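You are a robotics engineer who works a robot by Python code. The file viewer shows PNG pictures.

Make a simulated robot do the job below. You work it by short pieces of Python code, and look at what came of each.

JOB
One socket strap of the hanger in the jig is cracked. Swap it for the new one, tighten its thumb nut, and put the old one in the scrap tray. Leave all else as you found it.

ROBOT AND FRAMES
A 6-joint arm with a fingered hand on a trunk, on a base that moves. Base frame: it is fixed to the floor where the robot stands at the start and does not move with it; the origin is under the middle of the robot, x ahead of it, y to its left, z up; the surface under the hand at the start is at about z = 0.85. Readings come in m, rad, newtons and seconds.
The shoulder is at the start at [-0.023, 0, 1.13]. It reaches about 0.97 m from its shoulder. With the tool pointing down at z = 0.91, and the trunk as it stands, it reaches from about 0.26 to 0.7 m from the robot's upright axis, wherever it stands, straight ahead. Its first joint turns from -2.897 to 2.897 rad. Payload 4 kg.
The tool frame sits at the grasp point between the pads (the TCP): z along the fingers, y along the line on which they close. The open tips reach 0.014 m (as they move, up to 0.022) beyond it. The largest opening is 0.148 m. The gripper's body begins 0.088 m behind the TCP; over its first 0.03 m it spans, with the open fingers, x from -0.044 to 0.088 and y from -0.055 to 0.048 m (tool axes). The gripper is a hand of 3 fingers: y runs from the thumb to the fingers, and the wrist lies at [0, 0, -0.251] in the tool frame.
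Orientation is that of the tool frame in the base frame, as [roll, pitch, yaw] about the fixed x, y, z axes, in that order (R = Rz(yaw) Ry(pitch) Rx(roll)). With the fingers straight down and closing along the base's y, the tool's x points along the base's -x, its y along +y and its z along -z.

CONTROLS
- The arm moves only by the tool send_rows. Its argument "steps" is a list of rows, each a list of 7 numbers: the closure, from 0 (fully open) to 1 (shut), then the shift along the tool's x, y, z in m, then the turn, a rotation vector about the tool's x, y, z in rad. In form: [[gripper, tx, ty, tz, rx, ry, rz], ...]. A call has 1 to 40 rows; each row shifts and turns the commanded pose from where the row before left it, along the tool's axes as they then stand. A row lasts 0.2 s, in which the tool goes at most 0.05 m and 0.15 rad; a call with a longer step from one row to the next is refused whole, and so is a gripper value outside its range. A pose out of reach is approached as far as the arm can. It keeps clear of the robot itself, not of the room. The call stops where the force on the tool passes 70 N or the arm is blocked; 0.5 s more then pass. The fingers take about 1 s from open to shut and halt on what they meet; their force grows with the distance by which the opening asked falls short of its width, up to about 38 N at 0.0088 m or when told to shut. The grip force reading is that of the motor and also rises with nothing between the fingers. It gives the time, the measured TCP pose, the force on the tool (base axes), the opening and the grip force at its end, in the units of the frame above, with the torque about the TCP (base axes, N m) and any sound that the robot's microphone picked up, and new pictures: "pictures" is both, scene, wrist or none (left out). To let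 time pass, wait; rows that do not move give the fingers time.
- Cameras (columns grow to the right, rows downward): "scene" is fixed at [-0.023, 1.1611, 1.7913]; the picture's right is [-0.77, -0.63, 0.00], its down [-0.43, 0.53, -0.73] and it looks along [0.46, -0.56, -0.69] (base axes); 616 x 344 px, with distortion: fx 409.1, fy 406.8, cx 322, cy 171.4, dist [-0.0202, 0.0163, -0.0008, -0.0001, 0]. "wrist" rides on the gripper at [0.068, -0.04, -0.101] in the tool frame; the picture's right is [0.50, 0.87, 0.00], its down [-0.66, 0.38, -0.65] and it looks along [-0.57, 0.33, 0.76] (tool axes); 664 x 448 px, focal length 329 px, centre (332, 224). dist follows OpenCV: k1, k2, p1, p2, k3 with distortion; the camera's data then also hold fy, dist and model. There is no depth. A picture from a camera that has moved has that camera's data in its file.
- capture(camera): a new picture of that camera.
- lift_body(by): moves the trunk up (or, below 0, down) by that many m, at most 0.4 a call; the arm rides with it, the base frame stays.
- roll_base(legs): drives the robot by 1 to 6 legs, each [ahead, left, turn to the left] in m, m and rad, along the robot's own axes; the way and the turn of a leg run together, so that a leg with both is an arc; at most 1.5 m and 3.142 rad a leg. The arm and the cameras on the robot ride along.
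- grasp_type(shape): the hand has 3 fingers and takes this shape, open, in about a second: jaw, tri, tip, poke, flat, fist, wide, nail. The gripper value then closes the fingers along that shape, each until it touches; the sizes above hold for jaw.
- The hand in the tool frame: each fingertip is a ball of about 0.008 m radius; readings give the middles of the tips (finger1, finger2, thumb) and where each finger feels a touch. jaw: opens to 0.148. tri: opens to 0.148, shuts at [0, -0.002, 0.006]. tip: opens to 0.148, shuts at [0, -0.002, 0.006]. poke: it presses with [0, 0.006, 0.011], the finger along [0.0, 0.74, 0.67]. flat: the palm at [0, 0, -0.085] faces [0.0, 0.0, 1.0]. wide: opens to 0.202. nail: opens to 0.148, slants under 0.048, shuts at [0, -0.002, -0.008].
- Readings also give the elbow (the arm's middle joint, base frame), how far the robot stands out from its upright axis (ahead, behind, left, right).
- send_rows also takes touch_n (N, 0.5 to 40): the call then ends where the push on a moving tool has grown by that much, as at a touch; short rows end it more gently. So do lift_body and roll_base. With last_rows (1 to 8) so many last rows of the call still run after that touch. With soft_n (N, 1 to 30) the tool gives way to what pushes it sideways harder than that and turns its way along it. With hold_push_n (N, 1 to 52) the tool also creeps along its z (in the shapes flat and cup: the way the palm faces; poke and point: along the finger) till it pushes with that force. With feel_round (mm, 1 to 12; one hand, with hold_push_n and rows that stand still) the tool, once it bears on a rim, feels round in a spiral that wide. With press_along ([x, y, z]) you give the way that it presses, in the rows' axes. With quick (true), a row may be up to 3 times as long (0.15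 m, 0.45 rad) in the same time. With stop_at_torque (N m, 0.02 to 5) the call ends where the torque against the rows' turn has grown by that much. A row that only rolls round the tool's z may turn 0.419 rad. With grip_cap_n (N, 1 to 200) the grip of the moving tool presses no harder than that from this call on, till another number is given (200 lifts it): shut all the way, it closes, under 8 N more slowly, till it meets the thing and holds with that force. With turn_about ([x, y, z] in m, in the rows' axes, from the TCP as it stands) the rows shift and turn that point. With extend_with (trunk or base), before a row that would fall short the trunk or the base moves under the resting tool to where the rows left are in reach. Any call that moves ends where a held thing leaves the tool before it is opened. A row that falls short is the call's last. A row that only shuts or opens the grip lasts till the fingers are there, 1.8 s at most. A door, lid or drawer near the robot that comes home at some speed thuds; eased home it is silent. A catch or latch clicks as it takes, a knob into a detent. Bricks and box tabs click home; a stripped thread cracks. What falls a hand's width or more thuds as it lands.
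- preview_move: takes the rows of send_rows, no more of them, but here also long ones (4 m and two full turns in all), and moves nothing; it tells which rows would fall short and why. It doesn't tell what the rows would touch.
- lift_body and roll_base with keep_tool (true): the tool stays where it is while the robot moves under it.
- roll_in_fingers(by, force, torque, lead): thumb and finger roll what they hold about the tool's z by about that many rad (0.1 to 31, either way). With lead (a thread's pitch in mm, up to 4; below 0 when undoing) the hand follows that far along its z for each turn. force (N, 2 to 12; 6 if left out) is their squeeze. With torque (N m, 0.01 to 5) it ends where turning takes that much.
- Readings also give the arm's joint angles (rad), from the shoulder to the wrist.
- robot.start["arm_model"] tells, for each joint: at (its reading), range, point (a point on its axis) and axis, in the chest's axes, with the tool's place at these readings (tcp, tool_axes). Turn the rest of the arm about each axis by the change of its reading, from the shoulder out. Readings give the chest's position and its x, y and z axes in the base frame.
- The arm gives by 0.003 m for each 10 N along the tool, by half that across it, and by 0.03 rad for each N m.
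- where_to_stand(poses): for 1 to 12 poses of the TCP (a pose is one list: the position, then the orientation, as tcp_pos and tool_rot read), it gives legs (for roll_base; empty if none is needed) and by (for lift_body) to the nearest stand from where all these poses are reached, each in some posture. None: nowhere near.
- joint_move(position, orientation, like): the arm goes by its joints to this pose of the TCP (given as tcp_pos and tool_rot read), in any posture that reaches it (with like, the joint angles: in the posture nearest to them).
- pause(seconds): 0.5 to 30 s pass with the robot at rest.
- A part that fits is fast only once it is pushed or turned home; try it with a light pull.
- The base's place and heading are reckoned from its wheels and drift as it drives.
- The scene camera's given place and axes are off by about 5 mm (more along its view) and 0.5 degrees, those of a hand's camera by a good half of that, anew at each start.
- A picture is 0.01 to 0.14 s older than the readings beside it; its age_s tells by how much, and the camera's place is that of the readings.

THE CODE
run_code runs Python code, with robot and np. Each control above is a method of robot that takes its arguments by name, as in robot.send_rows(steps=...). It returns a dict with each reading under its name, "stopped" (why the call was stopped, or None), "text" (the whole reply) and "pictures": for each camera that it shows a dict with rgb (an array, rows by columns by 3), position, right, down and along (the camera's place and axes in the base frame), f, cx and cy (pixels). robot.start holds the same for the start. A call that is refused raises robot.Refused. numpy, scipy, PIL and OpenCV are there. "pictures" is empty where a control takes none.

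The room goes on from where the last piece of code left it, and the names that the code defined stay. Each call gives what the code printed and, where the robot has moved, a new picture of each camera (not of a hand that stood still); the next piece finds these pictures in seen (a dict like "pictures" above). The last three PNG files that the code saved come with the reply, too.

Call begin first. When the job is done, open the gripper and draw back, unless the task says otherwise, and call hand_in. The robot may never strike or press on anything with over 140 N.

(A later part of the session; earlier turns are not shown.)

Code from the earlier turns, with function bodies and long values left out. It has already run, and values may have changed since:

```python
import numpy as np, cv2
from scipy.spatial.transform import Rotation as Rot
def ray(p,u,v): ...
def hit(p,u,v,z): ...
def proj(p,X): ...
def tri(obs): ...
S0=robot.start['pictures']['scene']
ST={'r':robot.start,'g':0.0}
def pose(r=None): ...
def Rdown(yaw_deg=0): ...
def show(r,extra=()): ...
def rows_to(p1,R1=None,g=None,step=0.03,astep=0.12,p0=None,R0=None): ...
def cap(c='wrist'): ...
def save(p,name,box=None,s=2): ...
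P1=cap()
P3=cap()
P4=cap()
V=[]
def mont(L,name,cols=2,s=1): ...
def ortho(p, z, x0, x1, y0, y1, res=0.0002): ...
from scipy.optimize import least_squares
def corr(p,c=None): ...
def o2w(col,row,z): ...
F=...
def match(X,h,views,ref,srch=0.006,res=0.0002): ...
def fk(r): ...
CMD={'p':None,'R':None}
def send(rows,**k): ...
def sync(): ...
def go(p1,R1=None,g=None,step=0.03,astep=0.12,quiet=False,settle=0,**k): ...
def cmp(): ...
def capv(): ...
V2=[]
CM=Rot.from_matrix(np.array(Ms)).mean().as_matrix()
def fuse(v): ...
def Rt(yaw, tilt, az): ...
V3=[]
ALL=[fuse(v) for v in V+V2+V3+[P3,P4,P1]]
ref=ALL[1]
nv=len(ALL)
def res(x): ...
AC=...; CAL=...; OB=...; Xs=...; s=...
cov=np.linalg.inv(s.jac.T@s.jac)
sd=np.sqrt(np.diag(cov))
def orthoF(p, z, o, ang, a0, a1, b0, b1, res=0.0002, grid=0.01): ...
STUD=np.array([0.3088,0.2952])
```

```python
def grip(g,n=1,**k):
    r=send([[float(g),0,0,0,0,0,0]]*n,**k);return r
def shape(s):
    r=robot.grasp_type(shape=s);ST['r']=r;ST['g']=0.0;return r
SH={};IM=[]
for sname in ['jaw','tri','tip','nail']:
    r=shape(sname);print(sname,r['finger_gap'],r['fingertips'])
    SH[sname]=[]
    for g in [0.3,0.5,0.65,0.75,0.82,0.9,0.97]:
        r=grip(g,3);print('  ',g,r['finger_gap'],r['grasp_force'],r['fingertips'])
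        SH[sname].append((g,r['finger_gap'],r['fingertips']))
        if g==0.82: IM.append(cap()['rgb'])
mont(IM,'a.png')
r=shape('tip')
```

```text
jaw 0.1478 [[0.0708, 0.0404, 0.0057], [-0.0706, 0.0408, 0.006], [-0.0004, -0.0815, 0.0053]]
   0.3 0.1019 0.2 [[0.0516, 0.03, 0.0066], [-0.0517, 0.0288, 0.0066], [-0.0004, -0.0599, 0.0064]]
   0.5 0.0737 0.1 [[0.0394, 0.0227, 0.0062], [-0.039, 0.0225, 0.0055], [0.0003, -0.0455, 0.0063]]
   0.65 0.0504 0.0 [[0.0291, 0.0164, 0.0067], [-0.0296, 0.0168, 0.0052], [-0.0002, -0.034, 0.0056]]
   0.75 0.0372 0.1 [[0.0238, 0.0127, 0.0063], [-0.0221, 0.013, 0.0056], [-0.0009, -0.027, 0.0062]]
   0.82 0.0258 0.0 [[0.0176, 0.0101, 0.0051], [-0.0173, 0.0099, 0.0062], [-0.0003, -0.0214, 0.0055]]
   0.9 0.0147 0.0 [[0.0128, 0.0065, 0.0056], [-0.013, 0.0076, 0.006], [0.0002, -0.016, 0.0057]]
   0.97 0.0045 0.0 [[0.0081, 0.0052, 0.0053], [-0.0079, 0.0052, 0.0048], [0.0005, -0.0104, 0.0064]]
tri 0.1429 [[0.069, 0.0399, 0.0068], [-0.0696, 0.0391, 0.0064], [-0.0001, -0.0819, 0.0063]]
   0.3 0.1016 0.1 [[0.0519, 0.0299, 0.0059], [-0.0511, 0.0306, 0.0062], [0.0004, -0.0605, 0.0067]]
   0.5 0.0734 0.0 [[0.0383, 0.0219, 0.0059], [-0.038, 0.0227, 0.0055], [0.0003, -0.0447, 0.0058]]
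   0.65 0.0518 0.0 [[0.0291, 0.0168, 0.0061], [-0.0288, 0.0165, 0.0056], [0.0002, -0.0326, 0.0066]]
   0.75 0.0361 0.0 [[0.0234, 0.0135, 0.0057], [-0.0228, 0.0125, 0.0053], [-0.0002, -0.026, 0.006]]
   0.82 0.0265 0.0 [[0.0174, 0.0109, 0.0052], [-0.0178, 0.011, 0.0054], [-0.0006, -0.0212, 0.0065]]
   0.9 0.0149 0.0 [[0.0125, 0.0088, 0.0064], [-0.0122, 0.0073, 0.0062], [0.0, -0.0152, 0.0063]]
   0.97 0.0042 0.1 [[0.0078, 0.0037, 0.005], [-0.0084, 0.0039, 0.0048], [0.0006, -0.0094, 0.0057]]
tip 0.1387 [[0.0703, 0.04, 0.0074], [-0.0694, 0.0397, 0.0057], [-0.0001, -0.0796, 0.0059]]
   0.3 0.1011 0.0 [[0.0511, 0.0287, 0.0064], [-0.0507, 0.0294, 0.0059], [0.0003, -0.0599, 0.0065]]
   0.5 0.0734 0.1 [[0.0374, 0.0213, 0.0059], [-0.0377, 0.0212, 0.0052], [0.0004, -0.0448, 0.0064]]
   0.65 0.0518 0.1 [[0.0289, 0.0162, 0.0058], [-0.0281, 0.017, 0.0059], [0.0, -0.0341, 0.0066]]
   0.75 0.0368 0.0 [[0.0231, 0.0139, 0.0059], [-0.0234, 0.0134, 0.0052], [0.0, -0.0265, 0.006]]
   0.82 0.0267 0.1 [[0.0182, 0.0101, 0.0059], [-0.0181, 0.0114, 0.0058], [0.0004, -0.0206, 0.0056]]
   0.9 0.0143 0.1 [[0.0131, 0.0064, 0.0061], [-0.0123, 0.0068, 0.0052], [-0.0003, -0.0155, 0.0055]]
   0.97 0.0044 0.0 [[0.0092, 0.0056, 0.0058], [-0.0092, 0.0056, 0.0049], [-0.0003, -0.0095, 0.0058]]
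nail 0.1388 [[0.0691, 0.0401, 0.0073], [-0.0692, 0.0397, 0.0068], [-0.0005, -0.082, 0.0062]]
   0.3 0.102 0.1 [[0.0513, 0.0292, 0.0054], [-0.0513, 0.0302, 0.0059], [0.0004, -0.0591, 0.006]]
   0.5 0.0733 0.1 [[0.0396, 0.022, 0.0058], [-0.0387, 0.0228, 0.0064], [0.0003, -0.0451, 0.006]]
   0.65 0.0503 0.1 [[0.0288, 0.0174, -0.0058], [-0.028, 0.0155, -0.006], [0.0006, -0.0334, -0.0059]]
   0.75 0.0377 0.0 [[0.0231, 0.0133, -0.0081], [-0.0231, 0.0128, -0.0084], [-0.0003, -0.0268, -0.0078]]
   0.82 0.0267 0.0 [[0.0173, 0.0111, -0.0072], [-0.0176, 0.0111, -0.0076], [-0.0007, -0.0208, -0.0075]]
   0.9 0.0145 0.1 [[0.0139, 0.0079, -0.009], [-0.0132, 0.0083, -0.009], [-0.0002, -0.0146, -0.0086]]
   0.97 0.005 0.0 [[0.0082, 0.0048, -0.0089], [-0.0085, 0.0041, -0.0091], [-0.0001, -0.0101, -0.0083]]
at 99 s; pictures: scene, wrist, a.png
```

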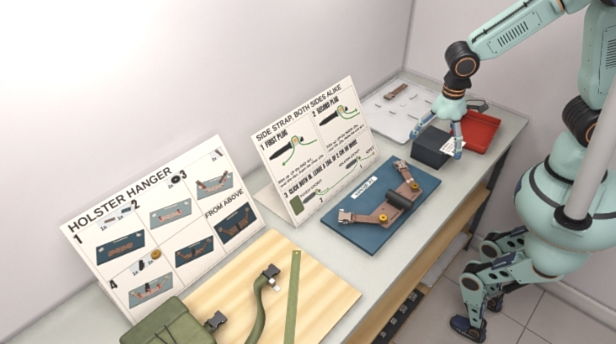

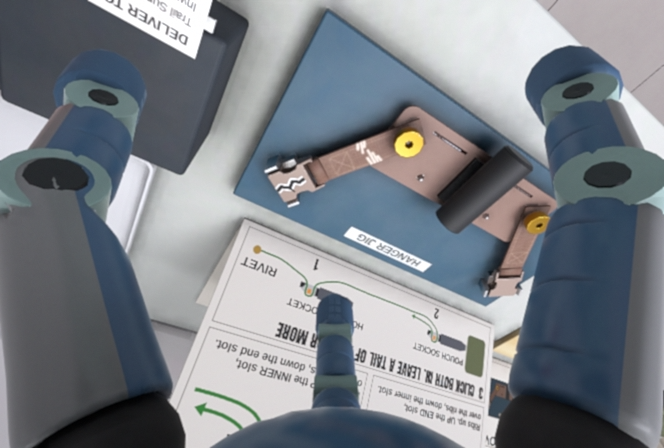

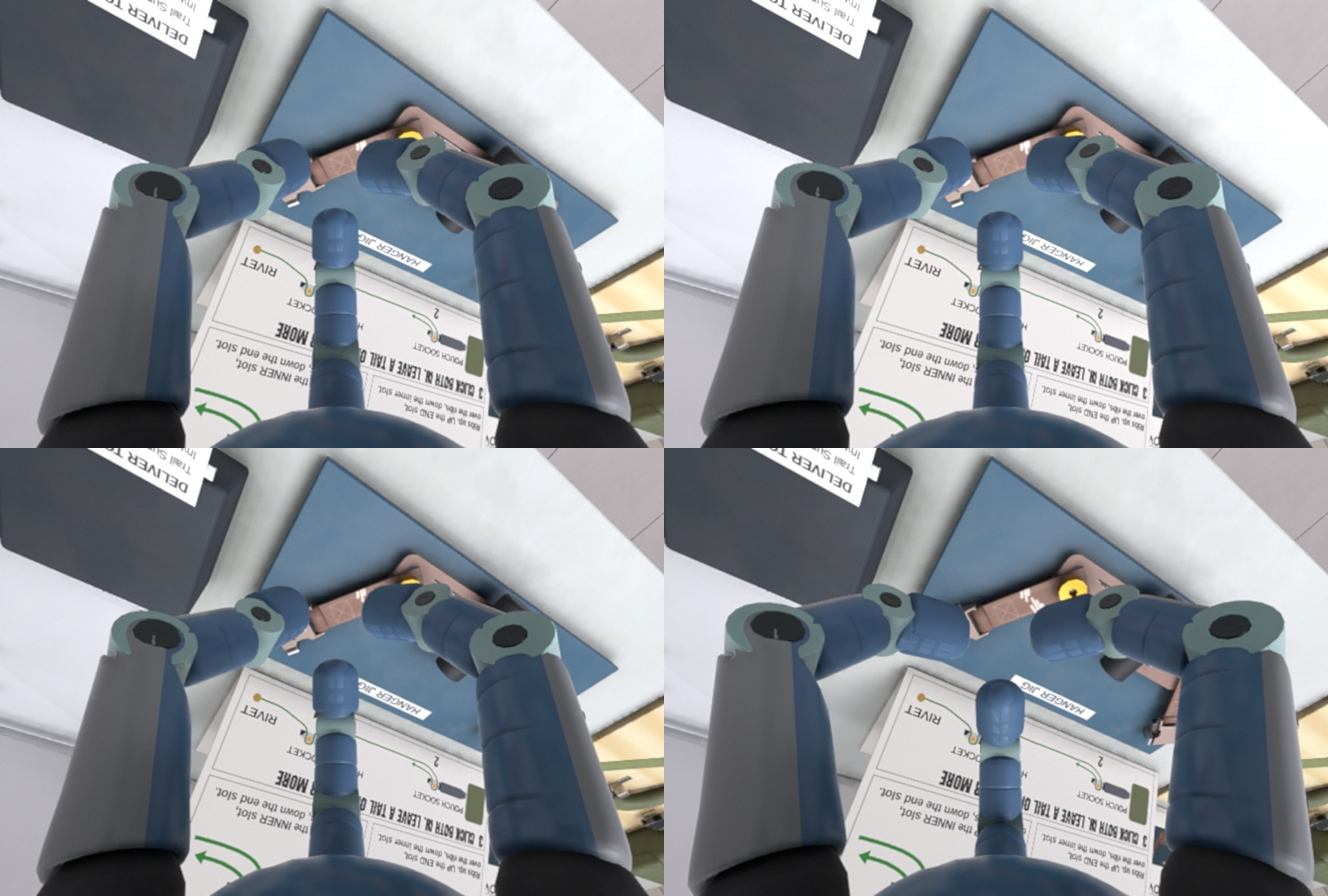

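```python
W=[]
go([0.33,-0.10,1.04],Rdown(0),settle=2);W.append(capv())
go([0.52,-0.20,1.0],Rdown(0),settle=2);W.append(capv())
go([0.56,-0.12,0.98],Rdown(-40),settle=2);W.append(capv())
save(W[0],'a.png');save(W[1],'b.png');save(W[2],'c.png')
```

```text
{'time': 101.8, 'stopped': None, 'tcp_pos': [0.3271, -0.1009, 1.0377], 'tool_rot': [3.137, 0.003, -3.14], 'wrist_force': [-0.5, -0.3, 0.5], 'moment': [0.02, 0.02, -0.01], 'finger_gap': 0.147, 'grasp_force': 0.1}
{'time': 104.0, 'stopped': None, 'tcp_pos': [0.5178, -0.204, 0.9993], 'tool_rot': [3.139, 0.003, -3.14], 'wrist_force': [0.7, -0.9, 0.1], 'moment': [0.03, -0.04, -0.01], 'finger_gap': 0.147, 'grasp_force': 0.1}
{'time': 105.7, 'stopped': None, 'tcp_pos': [0.5576, -0.122, 0.9809], 'tool_rot': [3.138, 0.0, 2.442], 'wrist_force': [0.5, 0.0, 0.0], 'moment': [0.02, -0.01, -0.02], 'finger_gap': 0.147, 'grasp_force': 0.1}
at 106 s; pictures: scene, wrist, a.png, b.png, c.png
```

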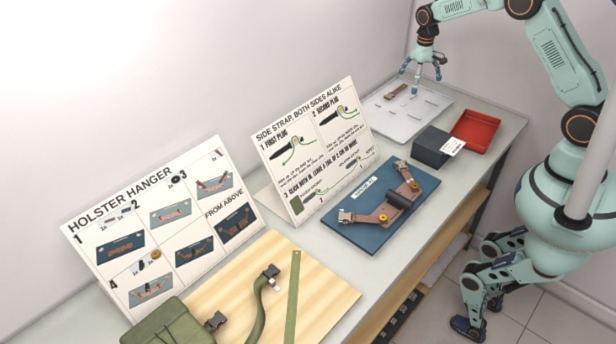

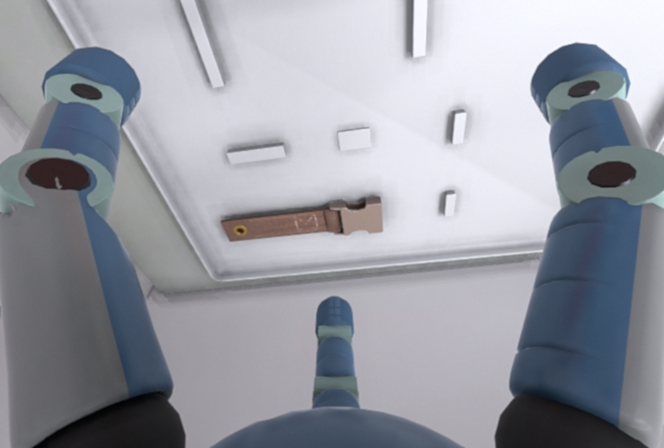

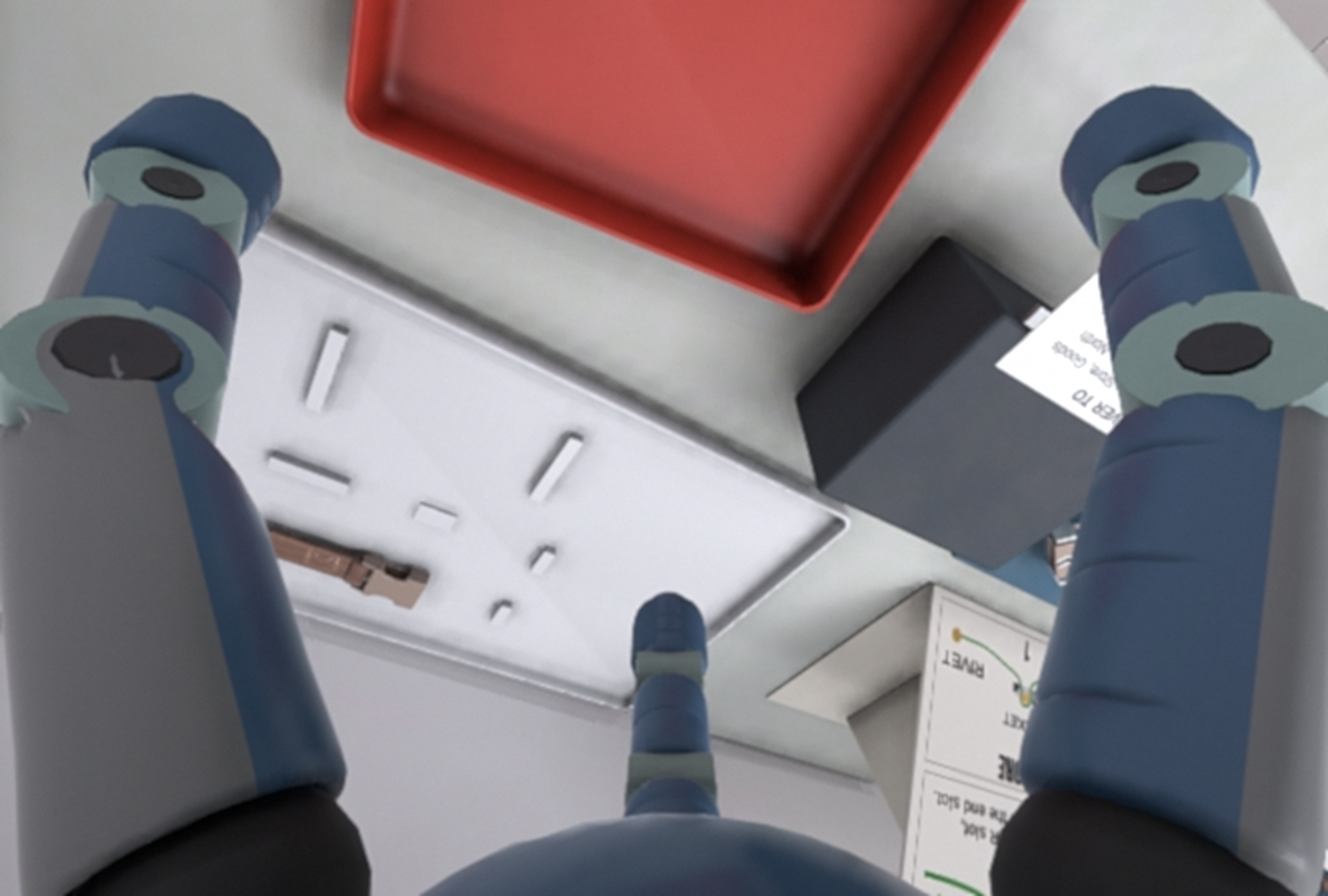

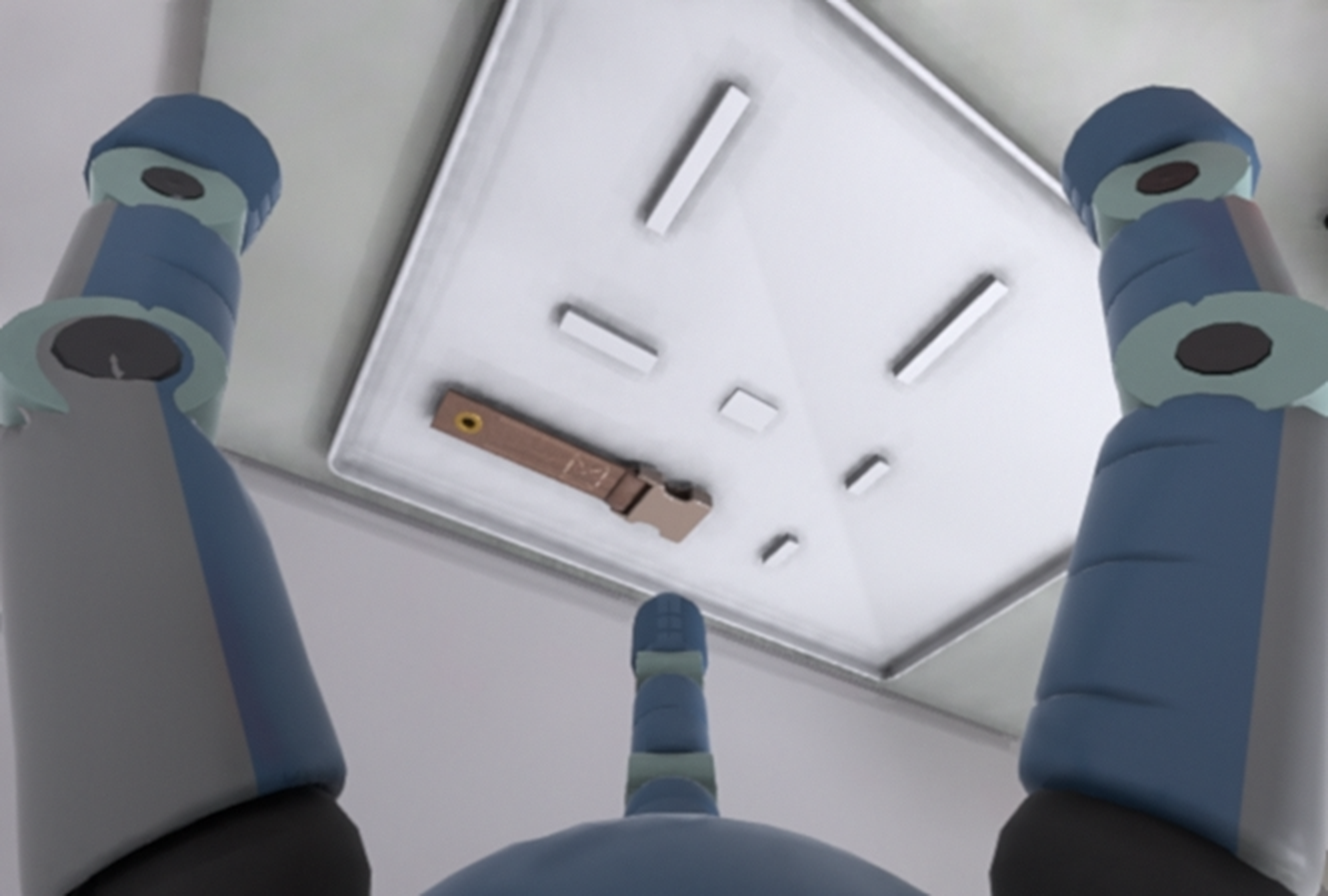

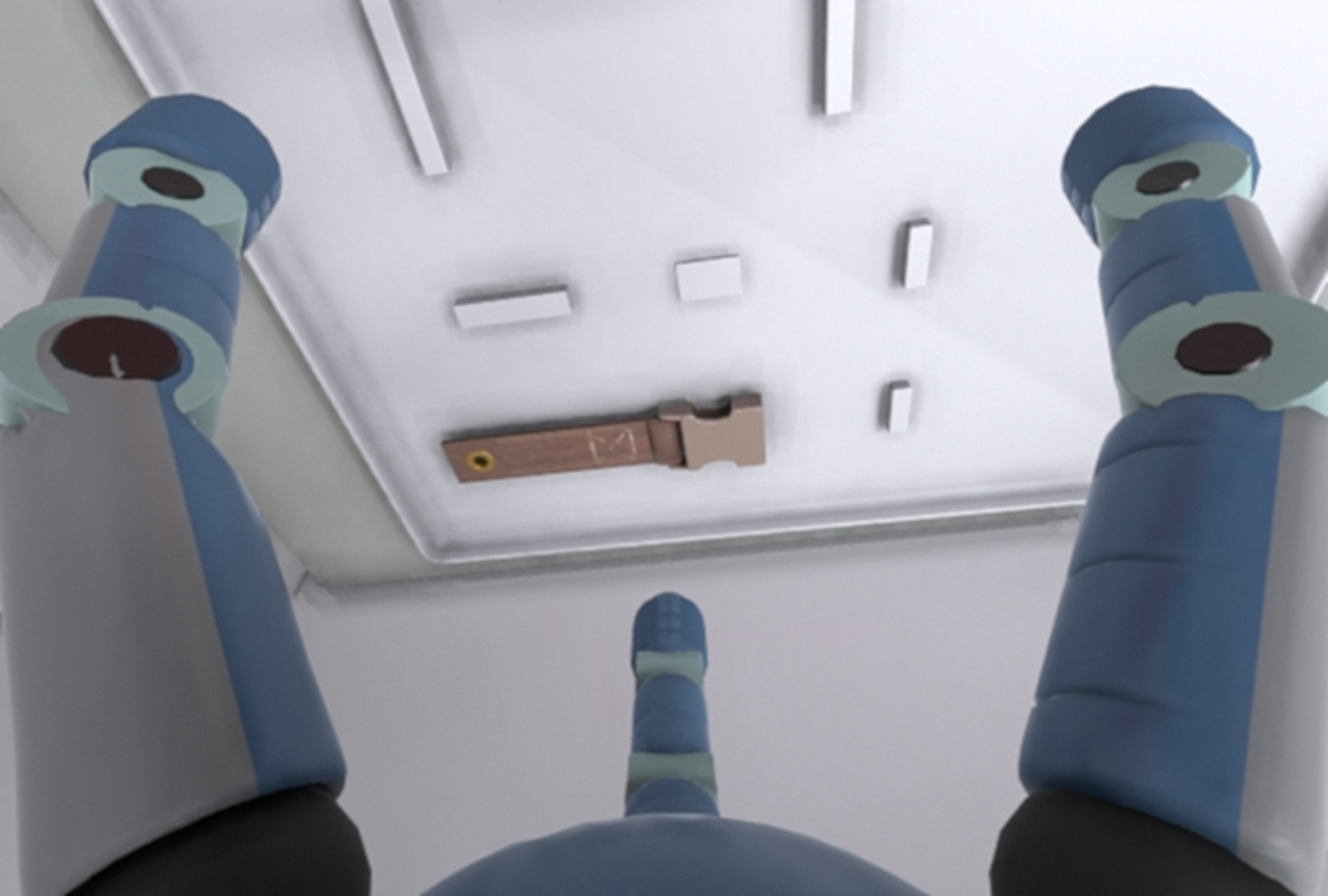

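```python
def cc(v): return corr(fuse(v))
WC=[cc(v) for v in W]
def T2(*a): return tri([(WC[i],(u+0.5)/2-0.5,(v+0.5)/2-0.5) for i,u,v in a])
print('hole',T2((1,468,422),(2,481,461)))
print('stitch',T2((1,586,468),(2,613,442)))
print('pad corner',T2((0,414,520),(1,720,412),(2,680,302)))
print('pad corner2',T2((0,445,530),(1,760,432),(2,741,295)))
print('bar corner',T2((0,268,463),(1,559,328),(2,463,328)))
print('tray corner',T2((1,332,470),(2,432,560)))
print('sock corner',T2((0,411,609),(1,680,541),(2,765,463)))
for (u,v) in [(340,590),(1060,518)]: print('wall',hit(WC[2],u/2,v/2,0.853))
for (u,v) in [(230,455),(1010,738),(205,80)]: print('wall',hit(WC[1],u/2,v/2,0.853))
for (u,v) in [(352,120),(812,308)]: print('red',hit(WC[0],u/2,v/2,0.885))
for (u,v) in [(1397,330),(1502,360),(1452,447),(1350,405)]: print('red scene',hit(S0,u/3,v/3,0.885))
```

```text
hole (array([ 0.6637, -0.226 ,  0.8629]), [0.00029, 0.00029])
stitch (array([ 0.6647, -0.1655,  0.8611]), [0.0001, 0.0001])
pad corner (array([ 0.6046, -0.1246,  0.8573]), [0.00135, 0.00053, 0.00091])
pad corner2 (array([ 0.6049, -0.1026,  0.8577]), [0.00101, 0.00061, 0.00044])
bar corner (array([ 0.5996, -0.2098,  0.8578]), [0.00099, 0.00104, 0.00058])
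tray corner (array([ 0.7221, -0.2737,  0.8659]), [0.00065, 0.00065])
sock corner (array([ 0.683 , -0.1005,  0.8676]), [0.00041, 0.00041, 0.00028])
wall [ 0.7511 -0.3448  0.853 ]
wall [0.7627 0.0454 0.853 ]
wall [ 0.7528 -0.3218  0.853 ]
wall [0.7728 0.2672 0.853 ]
wall [ 0.5748 -0.3497  0.853 ]
red [ 0.3751 -0.2028  0.885 ]
red [ 0.3531 -0.0133  0.885 ]
red scene [ 0.3729 -0.1964  0.885 ]
red scene [ 0.2432 -0.2188  0.885 ]
red scene [ 0.2229 -0.0185  0.885 ]
red scene [ 0.3489 -0.0156  0.885 ]
at 106 s; pictures: none, as the robot has not moved
```

```python
def eul(R): return [float(x) for x in Rot.from_matrix(R).as_euler('xyz')]
def path(wps):
    p,R=CMD['p'],CMD['R'];rows=[]
    for p1,R1 in wps:
        rows+=rows_to(p1,R1,None,0.3,0.6,p,R);p,R=np.array(p1,float),R1
    return rows
print(robot.preview_move(steps=path([([0.5,-0.17,0.98],Rdown(-150)),([0.5,-0.17,0.98],Rdown(-271.2)),([0.657,-0.176,0.95],Rdown(-271.2)),([0.657,-0.176,0.867],Rdown(-271.2))]))['text'])
print(robot.preview_move(steps=path([([0.671,-0.176,0.95],Rdown(-91.2)),([0.671,-0.176,0.867],Rdown(-91.2))]))['text'])
print(robot.where_to_stand(poses=[[0.657,-0.176,0.867]+eul(Rdown(88.8)),[0.36,0.275,0.888]+eul(Rdown(-36.7))])['text'])
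print(ST['r']['text'])
```

```text
every row is in reach
fingertips at the last pose, as now bent (base frame): [[0.613, -0.248, 0.862], [0.617, -0.106, 0.862], [0.737, -0.179, 0.862]]
every row is in reach
fingertips at the last pose, as now bent (base frame): [[0.712, -0.107, 0.862], [0.708, -0.249, 0.862], [0.587, -0.176, 0.862]]
legs: [[0.075, 0.0, 0.0]]
by: 0.0
time: 105.7
tcp_pos: [0.5576, -0.122, 0.9809]
tool_rot: [3.138, 0.0, 2.442]
wrist_force: [0.5, 0.0, 0.0]
mean force: [0.38, 0.27, -0.4]
moment: [0.02, -0.01, -0.02]
finger_gap: 0.147
grasp_force: 0.1
shape: tip
fingertips: [[0.0707, 0.0409, 0.0053], [-0.0705, 0.0395, 0.0055], [-0.0004, -0.0825, 0.0061]]
joint angles: [0.213, 0.611, 0.0, 1.393, 0.033, 1.011, -1.1]
elbow: [0.2542, -0.0533, 1.3806]
joints allow a turn about the tool's z of: [4.014, -1.92]
trunk travel left (down, up): [-0.279, 0.037]
robot x, y, heading: [0.0009, 0.0014, 0.001]
stands out: [0.649, 0.274, 0.347, 0.26]
chest position: [-0.0521, -0.0, 1.1347]
chest axes: [[0.9919, 0.0, -0.1272], [0.0, 1.0, 0.0001], [0.1272, -0.0001, 0.9919]]
at 106 s; pictures: scene, wrist
```

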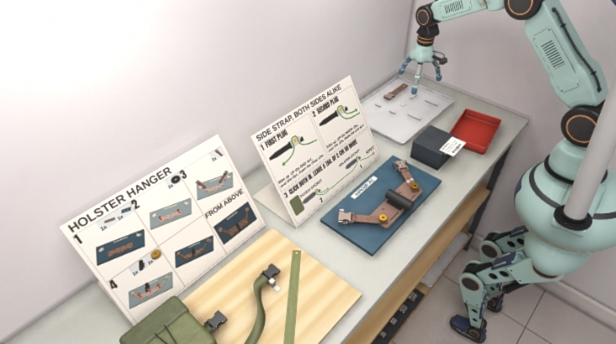

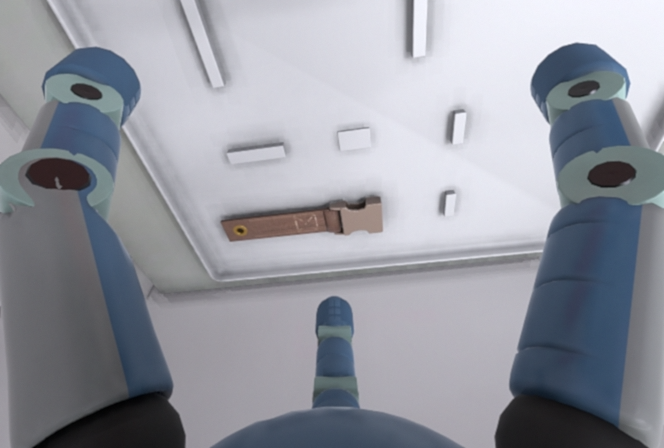

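```python
N0=STUD+0.0013*np.array([np.cos(np.radians(-38)),np.sin(np.radians(-38))])+0.006*np.array([-np.sin(np.radians(-38)),np.cos(np.radians(-38))])
print(N0)
mont([orthoF(AC[i],0.8934,N0,0,-0.018,0.018,-0.018,0.018,0.0001,0.005) for i in (0,1,2,3,4,5,6,8,10,12,14,18)],'a.png',4,1)
mont([orthoF(AC[i],0.8755,N0,-36.7,-0.02,0.135,-0.035,0.045) for i in (1,5,16,18)],'b.png',2,1)
save(V2[7],'c.png',(230,170,400,380),6)
```

```text
[0.3135 0.2991]
at 106 s; pictures: a.png, b.png, c.png
```

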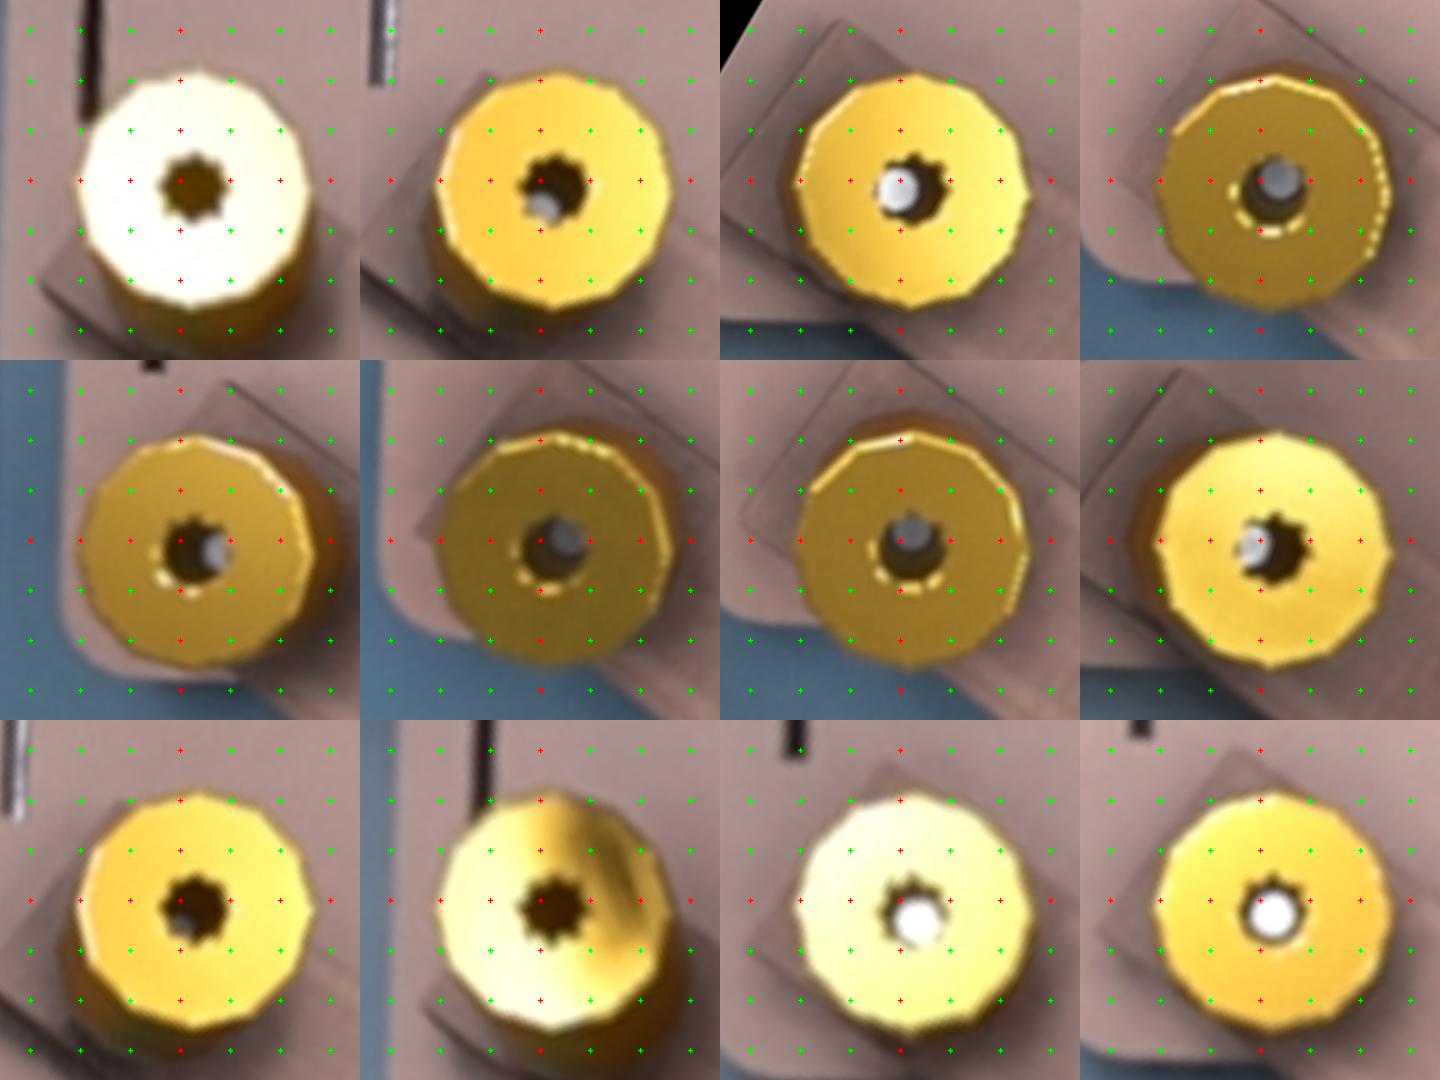

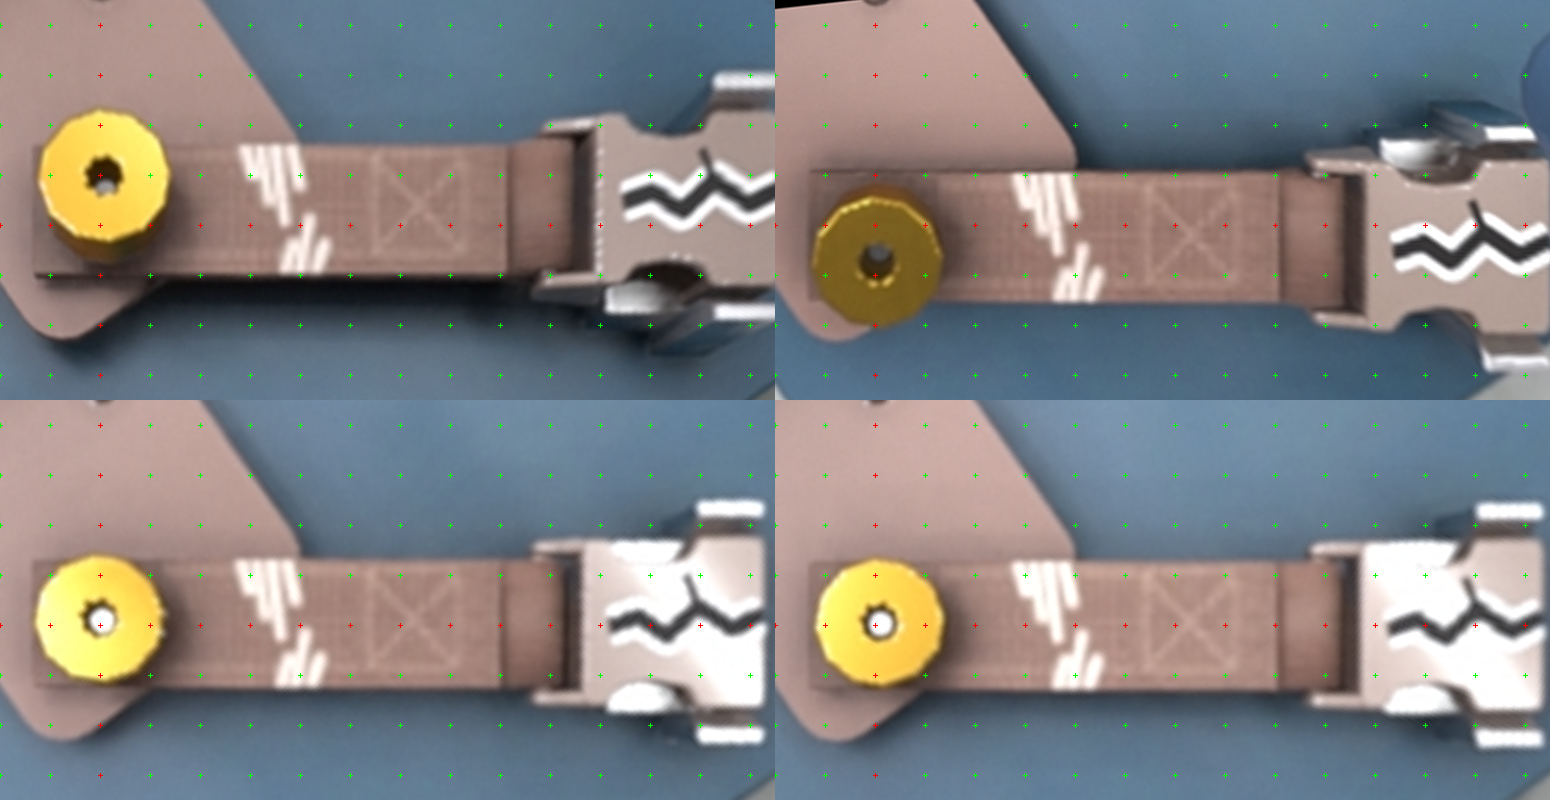

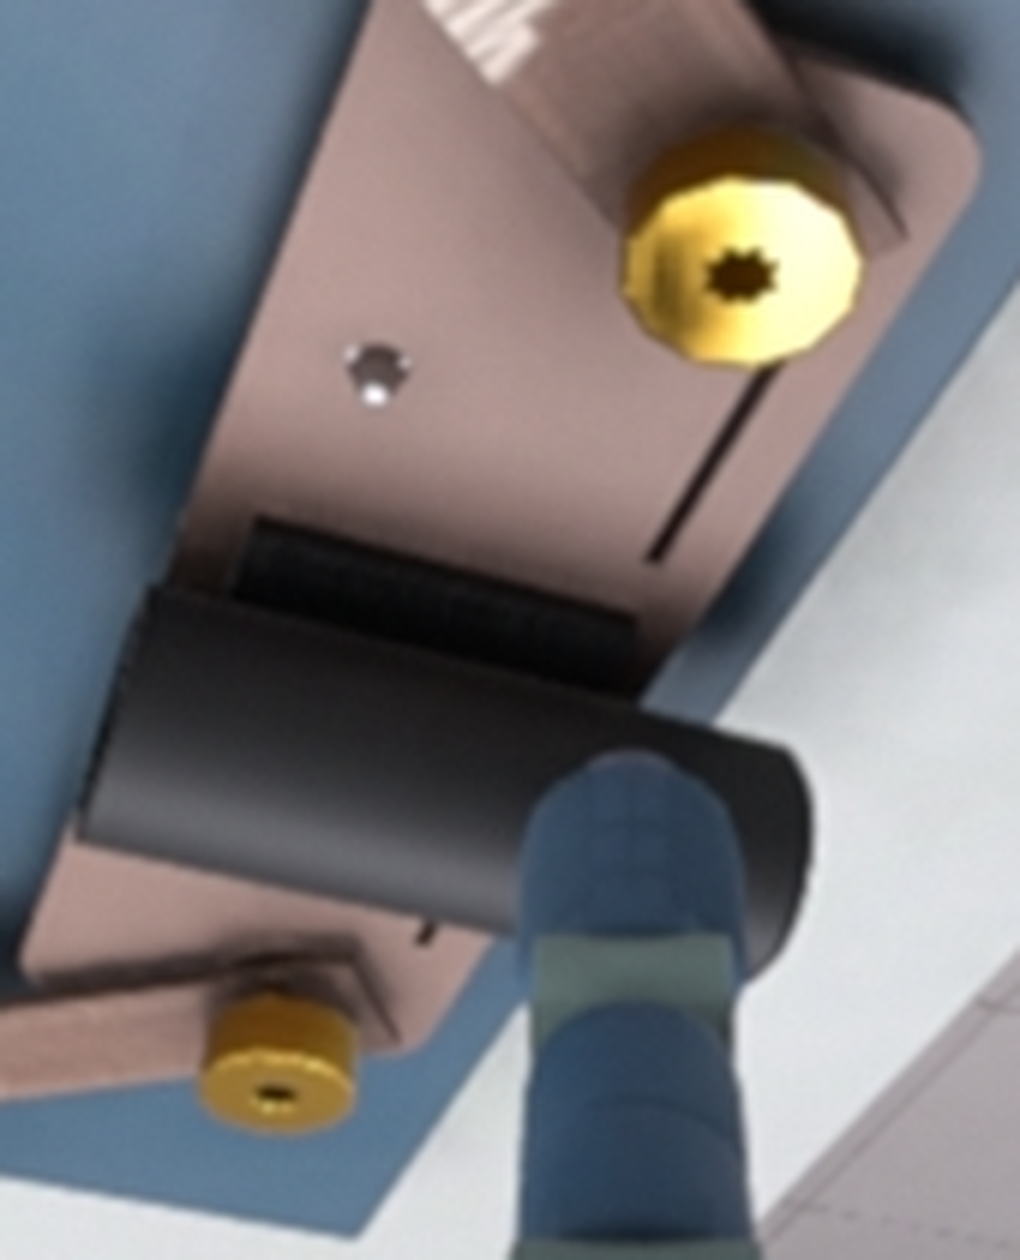

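```python
STUD=N0+np.array([0.00135,-0.00095]);print(STUD)
go([0.36,-0.02,1.04],Rdown(-48),g=0.7,quiet=True)
go([0.315,0.298,1.02],Rdown(-48),quiet=True)
go([STUD[0]+0.0007,STUD[1]+0.0006,0.93],Rdown(-48),step=0.02,settle=3);cmp()
a=capv();A=cc(a);print(A['tp'])
go([STUD[0]+0.0007,STUD[1]+0.0006,0.912],Rdown(-48),step=0.006,settle=3);cmp()
b=capv();B=cc(b);print(B['tp'])
mont([orthoF(x,0.8934,STUD,0,-0.025,0.025,-0.025,0.025,0.0001,0.005) for x in (A,B)],'a.png',2,1)
```

```text
[0.3149 0.2982]
{'time': 112.1, 'stopped': None, 'tcp_pos': [0.3128, 0.2977, 0.9312], 'tool_rot': [-3.141, -0.003, 2.309], 'wrist_force': [-0.6, 1.0, -1.0], 'moment': [-0.02, 0.05, -0.01], 'finger_gap': 0.0461, 'grasp_force': 0.1}
meas-cmd [-2.7684 -1.0777  1.2   ] [1.8265 2.4525 5.1663]  fk-cmd [-1.931  -0.8269  0.6452] [2.6337 1.7988 3.3106]
[0.3131 0.2978 0.9304]
{'time': 113.6, 'stopped': None, 'tcp_pos': [0.3133, 0.298, 0.9123], 'tool_rot': [3.139, -0.004, 2.307], 'wrist_force': [-0.2, 0.2, -0.2], 'moment': [-0.01, 0.0, -0.01], 'finger_gap': 0.0461, 'grasp_force': 0.1}
meas-cmd [-2.2684 -0.7777  0.3   ] [4.7062 0.7573 3.1602]  fk-cmd [-0.9148 -1.4459  1.21  ] [3.5753 1.4441 1.4468]
[0.3137 0.2979 0.9123]
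at 114 s; pictures: scene, wrist, a.png
```

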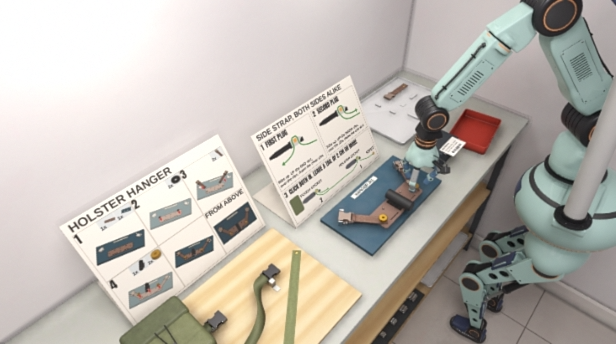

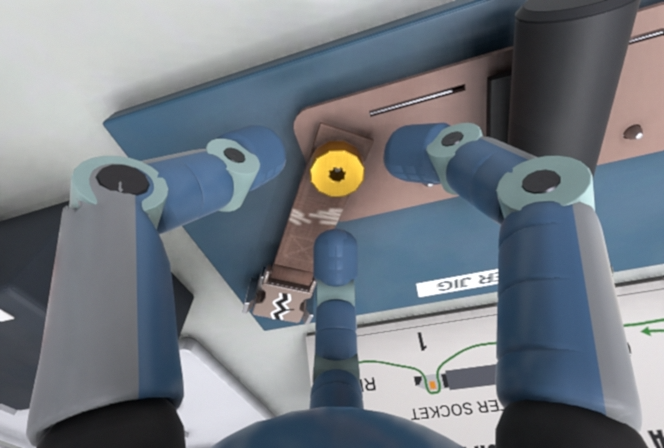

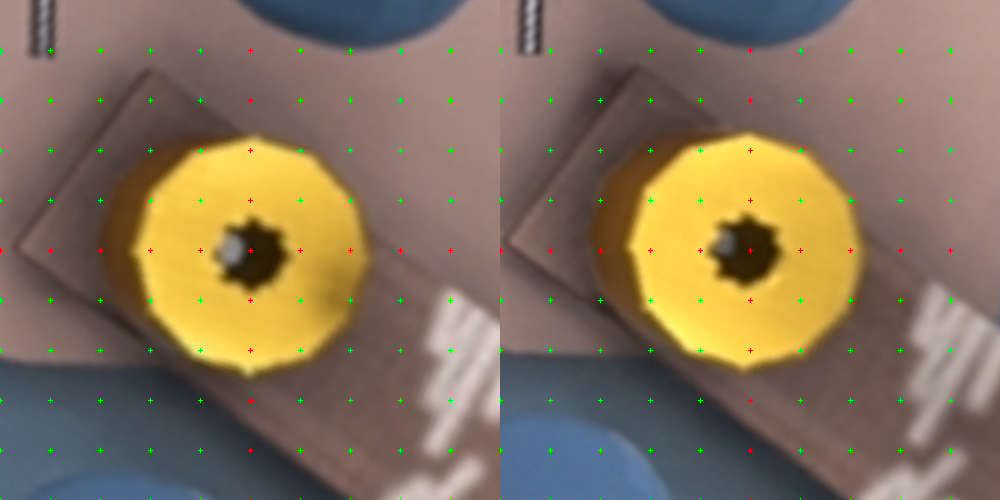

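```python
OFF=np.array([0.0017,0.0008,0.0])
def at(xy,z): return np.array([xy[0],xy[1],z])+OFF
go(at(STUD,0.916),Rdown(-48),quiet=True)
r=grip(0.97,2);print(r['fingertips'])
r=go(at(STUD,0.902),Rdown(-48),step=0.001,touch_n=2.5);print(r['text']);print(fk(r)[0])
```

```text
[[0.0065, 0.0034, 0.0036], [-0.0057, 0.0035, 0.0039], [0.0008, -0.0077, 0.0039]]
{'time': 118.3, 'stopped': "stopped in row 10: the force on the tool changed by as much as was asked; the commanded pose now lies on the row's line, as far along as the tool got", 'tcp_pos': [0.3155, 0.2983, 0.9105], 'tool_rot': [3.139, -0.004, 2.307], 'wrist_force': [0.0, -0.4, 0.6], 'moment': [-0.02, 0.03, 0.0], 'finger_gap': 0.0043, 'grasp_force': 0.0}
time: 118.3
tcp_pos: [0.3155, 0.2983, 0.9105]
tool_rot: [3.139, -0.004, 2.307]
wrist_force: [0.0, -0.4, 0.6]
moment: [-0.02, 0.03, 0.0]
finger_gap: 0.0043
grasp_force: 0.0
shape: tip
fingertips: [[0.0091, 0.0052, 0.0061], [-0.0089, 0.0043, 0.006], [0.0, -0.0101, 0.0068]]
joint angles: [-0.731, 0.459, 0.0, 2.007, -0.148, 0.585, 0.113]
elbow: [0.1665, 0.135, 1.4292]
joints allow a turn about the tool's z of: [2.793, -3.142]
trunk travel left (down, up): [-0.28, 0.037]
robot x, y, heading: [0.0009, 0.0014, 0.001]
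stands out: [0.375, 0.274, 0.358, 0.26]
chest position: [-0.0522, 0.0001, 1.1346]
chest axes: [[0.9919, 0.0, -0.1272], [0.0, 1.0, 0.0], [0.1272, 0.0, 0.9919]]
stopped in row 10: the force on the tool changed by as much as was asked; the commanded pose now lies on the row's line, as far along as the tool got
[0.3155 0.2984 0.9102]
at 118 s; pictures: scene, wrist
```

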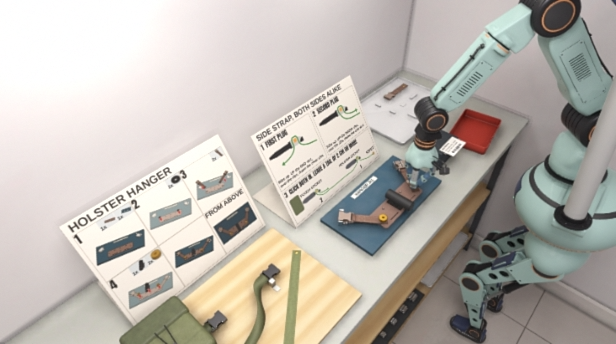

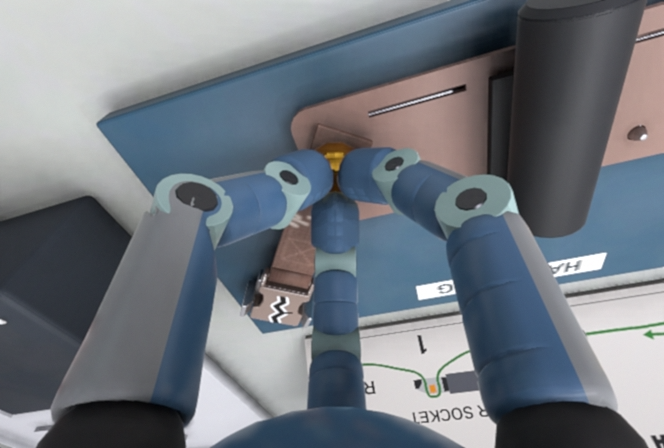

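```python
print([k for k in ST['r'].keys()])
def mf(r): return np.array(r.get('mean force',r['wrist_force']))
for i in range(7):
    r=send([[0.97,0,0,0.0007,0,0,0]]+[[0.97,0,0,0,0,0,0]]*4)
    print(r['tcp_pos'],fk(r)[0],mf(r),np.array(r['fingertips'])[:,2],[ (k,r[k]) for k in r if 'touch' in k])
    if mf(r)[2]>3.5:break
r=send([[0.97,0,0,-0.006,0,0,0]]+[[0.97,0,0,0,0,0,0]]*2);show(r)
```

```text
['stopped', 'text', 'time', 'tcp_pos', 'tool_rot', 'wrist_force', 'moment', 'finger_gap', 'grasp_force', 'shape', 'fingertips', 'joint angles', 'elbow', "joints allow a turn about the tool's z of", 'trunk travel left (down, up)', 'robot x, y, heading', 'stands out', 'chest position', 'chest axes', 'stopped in row 10', 'pictures']
[0.3155, 0.2983, 0.9105] [0.3156 0.2984 0.9103] [-0.16  0.15  0.22] [0.0061 0.006  0.0068] []
[0.3155, 0.2983, 0.9104] [0.3158 0.2987 0.9104] [ 0.08 -0.48  2.26] [0.0061 0.006  0.0068] [('touch', [[0.0062, 0.006, 0.0152], [-0.0073, 0.0053, 0.0149], [-0.0002, -0.0121, 0.015]])]
[0.3158, 0.2978, 0.9102] [0.3159 0.2983 0.9104] [-0.8   0.62  4.86] [0.0061 0.0058 0.0068] [('touch', [[0.0063, 0.0058, 0.0155], [-0.0067, 0.0041, 0.015], [0.0007, -0.0109, 0.0149]])]
{'time': 122.3, 'stopped': None, 'tcp_pos': [0.3151, 0.298, 0.9128], 'tool_rot': [3.139, -0.004, 2.307], 'wrist_force': [-0.7, -0.2, -0.3], 'moment': [-0.01, -0.01, 0.03], 'finger_gap': 0.005, 'grasp_force': 0.1}
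at 122 s; pictures: scene, wrist
```

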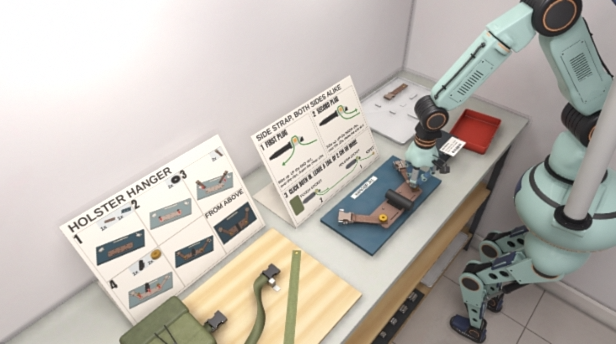

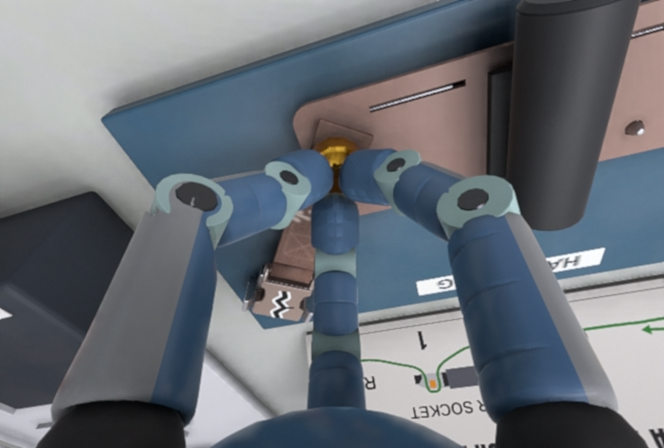

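```python
def hold(n=4,**k): return send([[ST['g'],0,0,0,0,0,0]]*n,**k)
def dz(d,n=1,st=4,**k): return send([[ST['g'],0,0,-d/n,0,0,0]]*n+[[ST['g'],0,0,0,0,0,0]]*st,**k)
def dxyz(d,n=1,st=4,**k):
    v=CMD['R'].T@np.array(d,float)/n
    return send([[ST['g']]+[float(x) for x in v]+[0,0,0]]*n+[[ST['g'],0,0,0,0,0,0]]*st,**k)
def rep(r=None):
    r=r or ST['r'];print(r['stopped'],'tcp',r['tcp_pos'],'fk',fk(r)[0],'cmd',CMD['p'],'F',mf(r),'M',r['moment'],'gap',r['finger_gap'],r['grasp_force'],'touch',r.get('touch'),[(k,r[k]) for k in r if 'sound' in k or 'heard' in k])
dz(0.004);r=grip(0.77,5);rep()
dz(-0.013,n=5);rep()
for i in range(8):
    r=dz(-0.001);rep()
    if r.get('touch'):break
```

```text
None tcp [0.3168, 0.297, 0.9184] fk [0.3164 0.2968 0.9173] cmd [0.3155 0.2983 0.9184] F [ 0.07 -0.17 -0.16] M [0.01, 0.0, -0.01] gap 0.0337 0.1 touch None []
None tcp [0.3159, 0.2976, 0.9049] fk [0.3159 0.2975 0.9057] cmd [0.3155 0.2983 0.9054] F [ 0.14 -0.03 -0.28] M [-0.01, -0.01, -0.01] gap 0.0337 0.0 touch None []
None tcp [0.3171, 0.2973, 0.9039] fk [0.3161 0.2977 0.9052] cmd [0.3155 0.2983 0.9044] F [ 0.03  0.07 -0.1 ] M [-0.02, 0.0, -0.01] gap 0.0337 0.1 touch None []
None tcp [0.3164, 0.2973, 0.9037] fk [0.3164 0.2971 0.9034] cmd [0.3155 0.2983 0.9034] F [ 0.15 -0.09  0.27] M [0.0, 0.01, 0.0] gap 0.0337 0.1 touch None []
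None tcp [0.3149, 0.2969, 0.9029] fk [0.3167 0.2973 0.902 ] cmd [0.3155 0.2983 0.9024] F [-0.12 -0.32 -0.04] M [-0.01, 0.0, 0.0] gap 0.0337 0.2 touch None []
None tcp [0.3149, 0.2969, 0.9029] fk [0.3167 0.2973 0.902 ] cmd [0.3155 0.2983 0.9014] F [-0.19 -0.1  -0.03] M [0.02, 0.03, -0.02] gap 0.0337 0.1 touch None []
None tcp [0.3157, 0.2983, 0.8994] fk [0.316  0.2979 0.9003] cmd [0.3155 0.2983 0.9004] F [-0.27  0.05  0.28] M [0.02, 0.0, 0.0] gap 0.0337 0.0 touch None []
None tcp [0.3148, 0.2991, 0.8989] fk [0.3161 0.2982 0.8994] cmd [0.3155 0.2984 0.8994] F [0.05 0.04 0.  ] M [-0.01, 0.02, -0.02] gap 0.0337 0.0 touch None []
None tcp [0.315, 0.2975, 0.8984] fk [0.3168 0.2977 0.8989] cmd [0.3155 0.2984 0.8984] F [-0.07  0.2   1.14] M [0.0, -0.07, 0.01] gap 0.0334 0.1 touch [None, [-0.0209, 0.0097, 0.0151], None] []
at 135 s; pictures: scene, wrist
```

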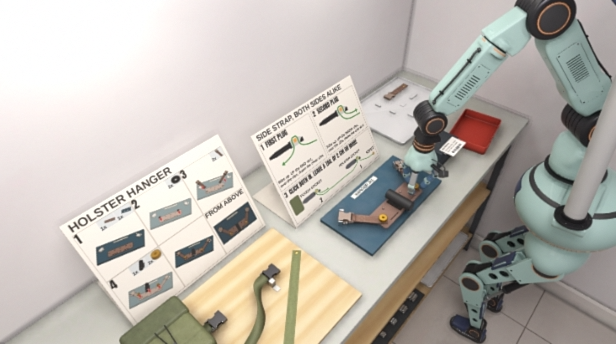

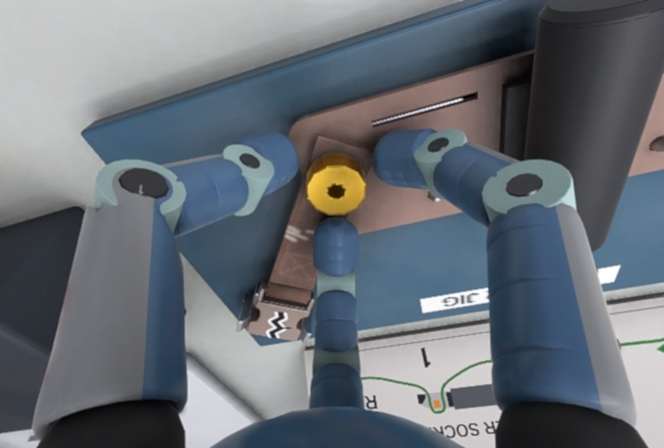

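```python
CAL[:3]+=CM.T@np.array([0,0,-0.0017])
AC=[dict(p,position=p['position']+np.array([0,0,0.0017])) for p in AC]
dz(0.0009)
r=grip(1.0,1,grip_cap_n=5);r=hold(5);rep();print(r['fingertips'])
NUTVIEW=capv();save(NUTVIEW,'a.png',(240,110,430,290),5)
```

```text
None tcp [0.3147, 0.2974, 0.8987] fk [0.3164 0.2973 0.8989] cmd [0.3155 0.2984 0.8993] F [-0.93 -0.31  0.64] M [0.04, 0.04, 0.06] gap 0.0176 4.7 touch [[0.0104, 0.0059, 0.0059], [-0.0087, 0.0054, 0.006], [-0.0006, -0.0113, 0.0062]] []
[[0.0152, 0.0091, 0.0057], [-0.0156, 0.0077, 0.0065], [0.0004, -0.0174, 0.0056]]
at 139 s; pictures: scene, wrist, a.png
```

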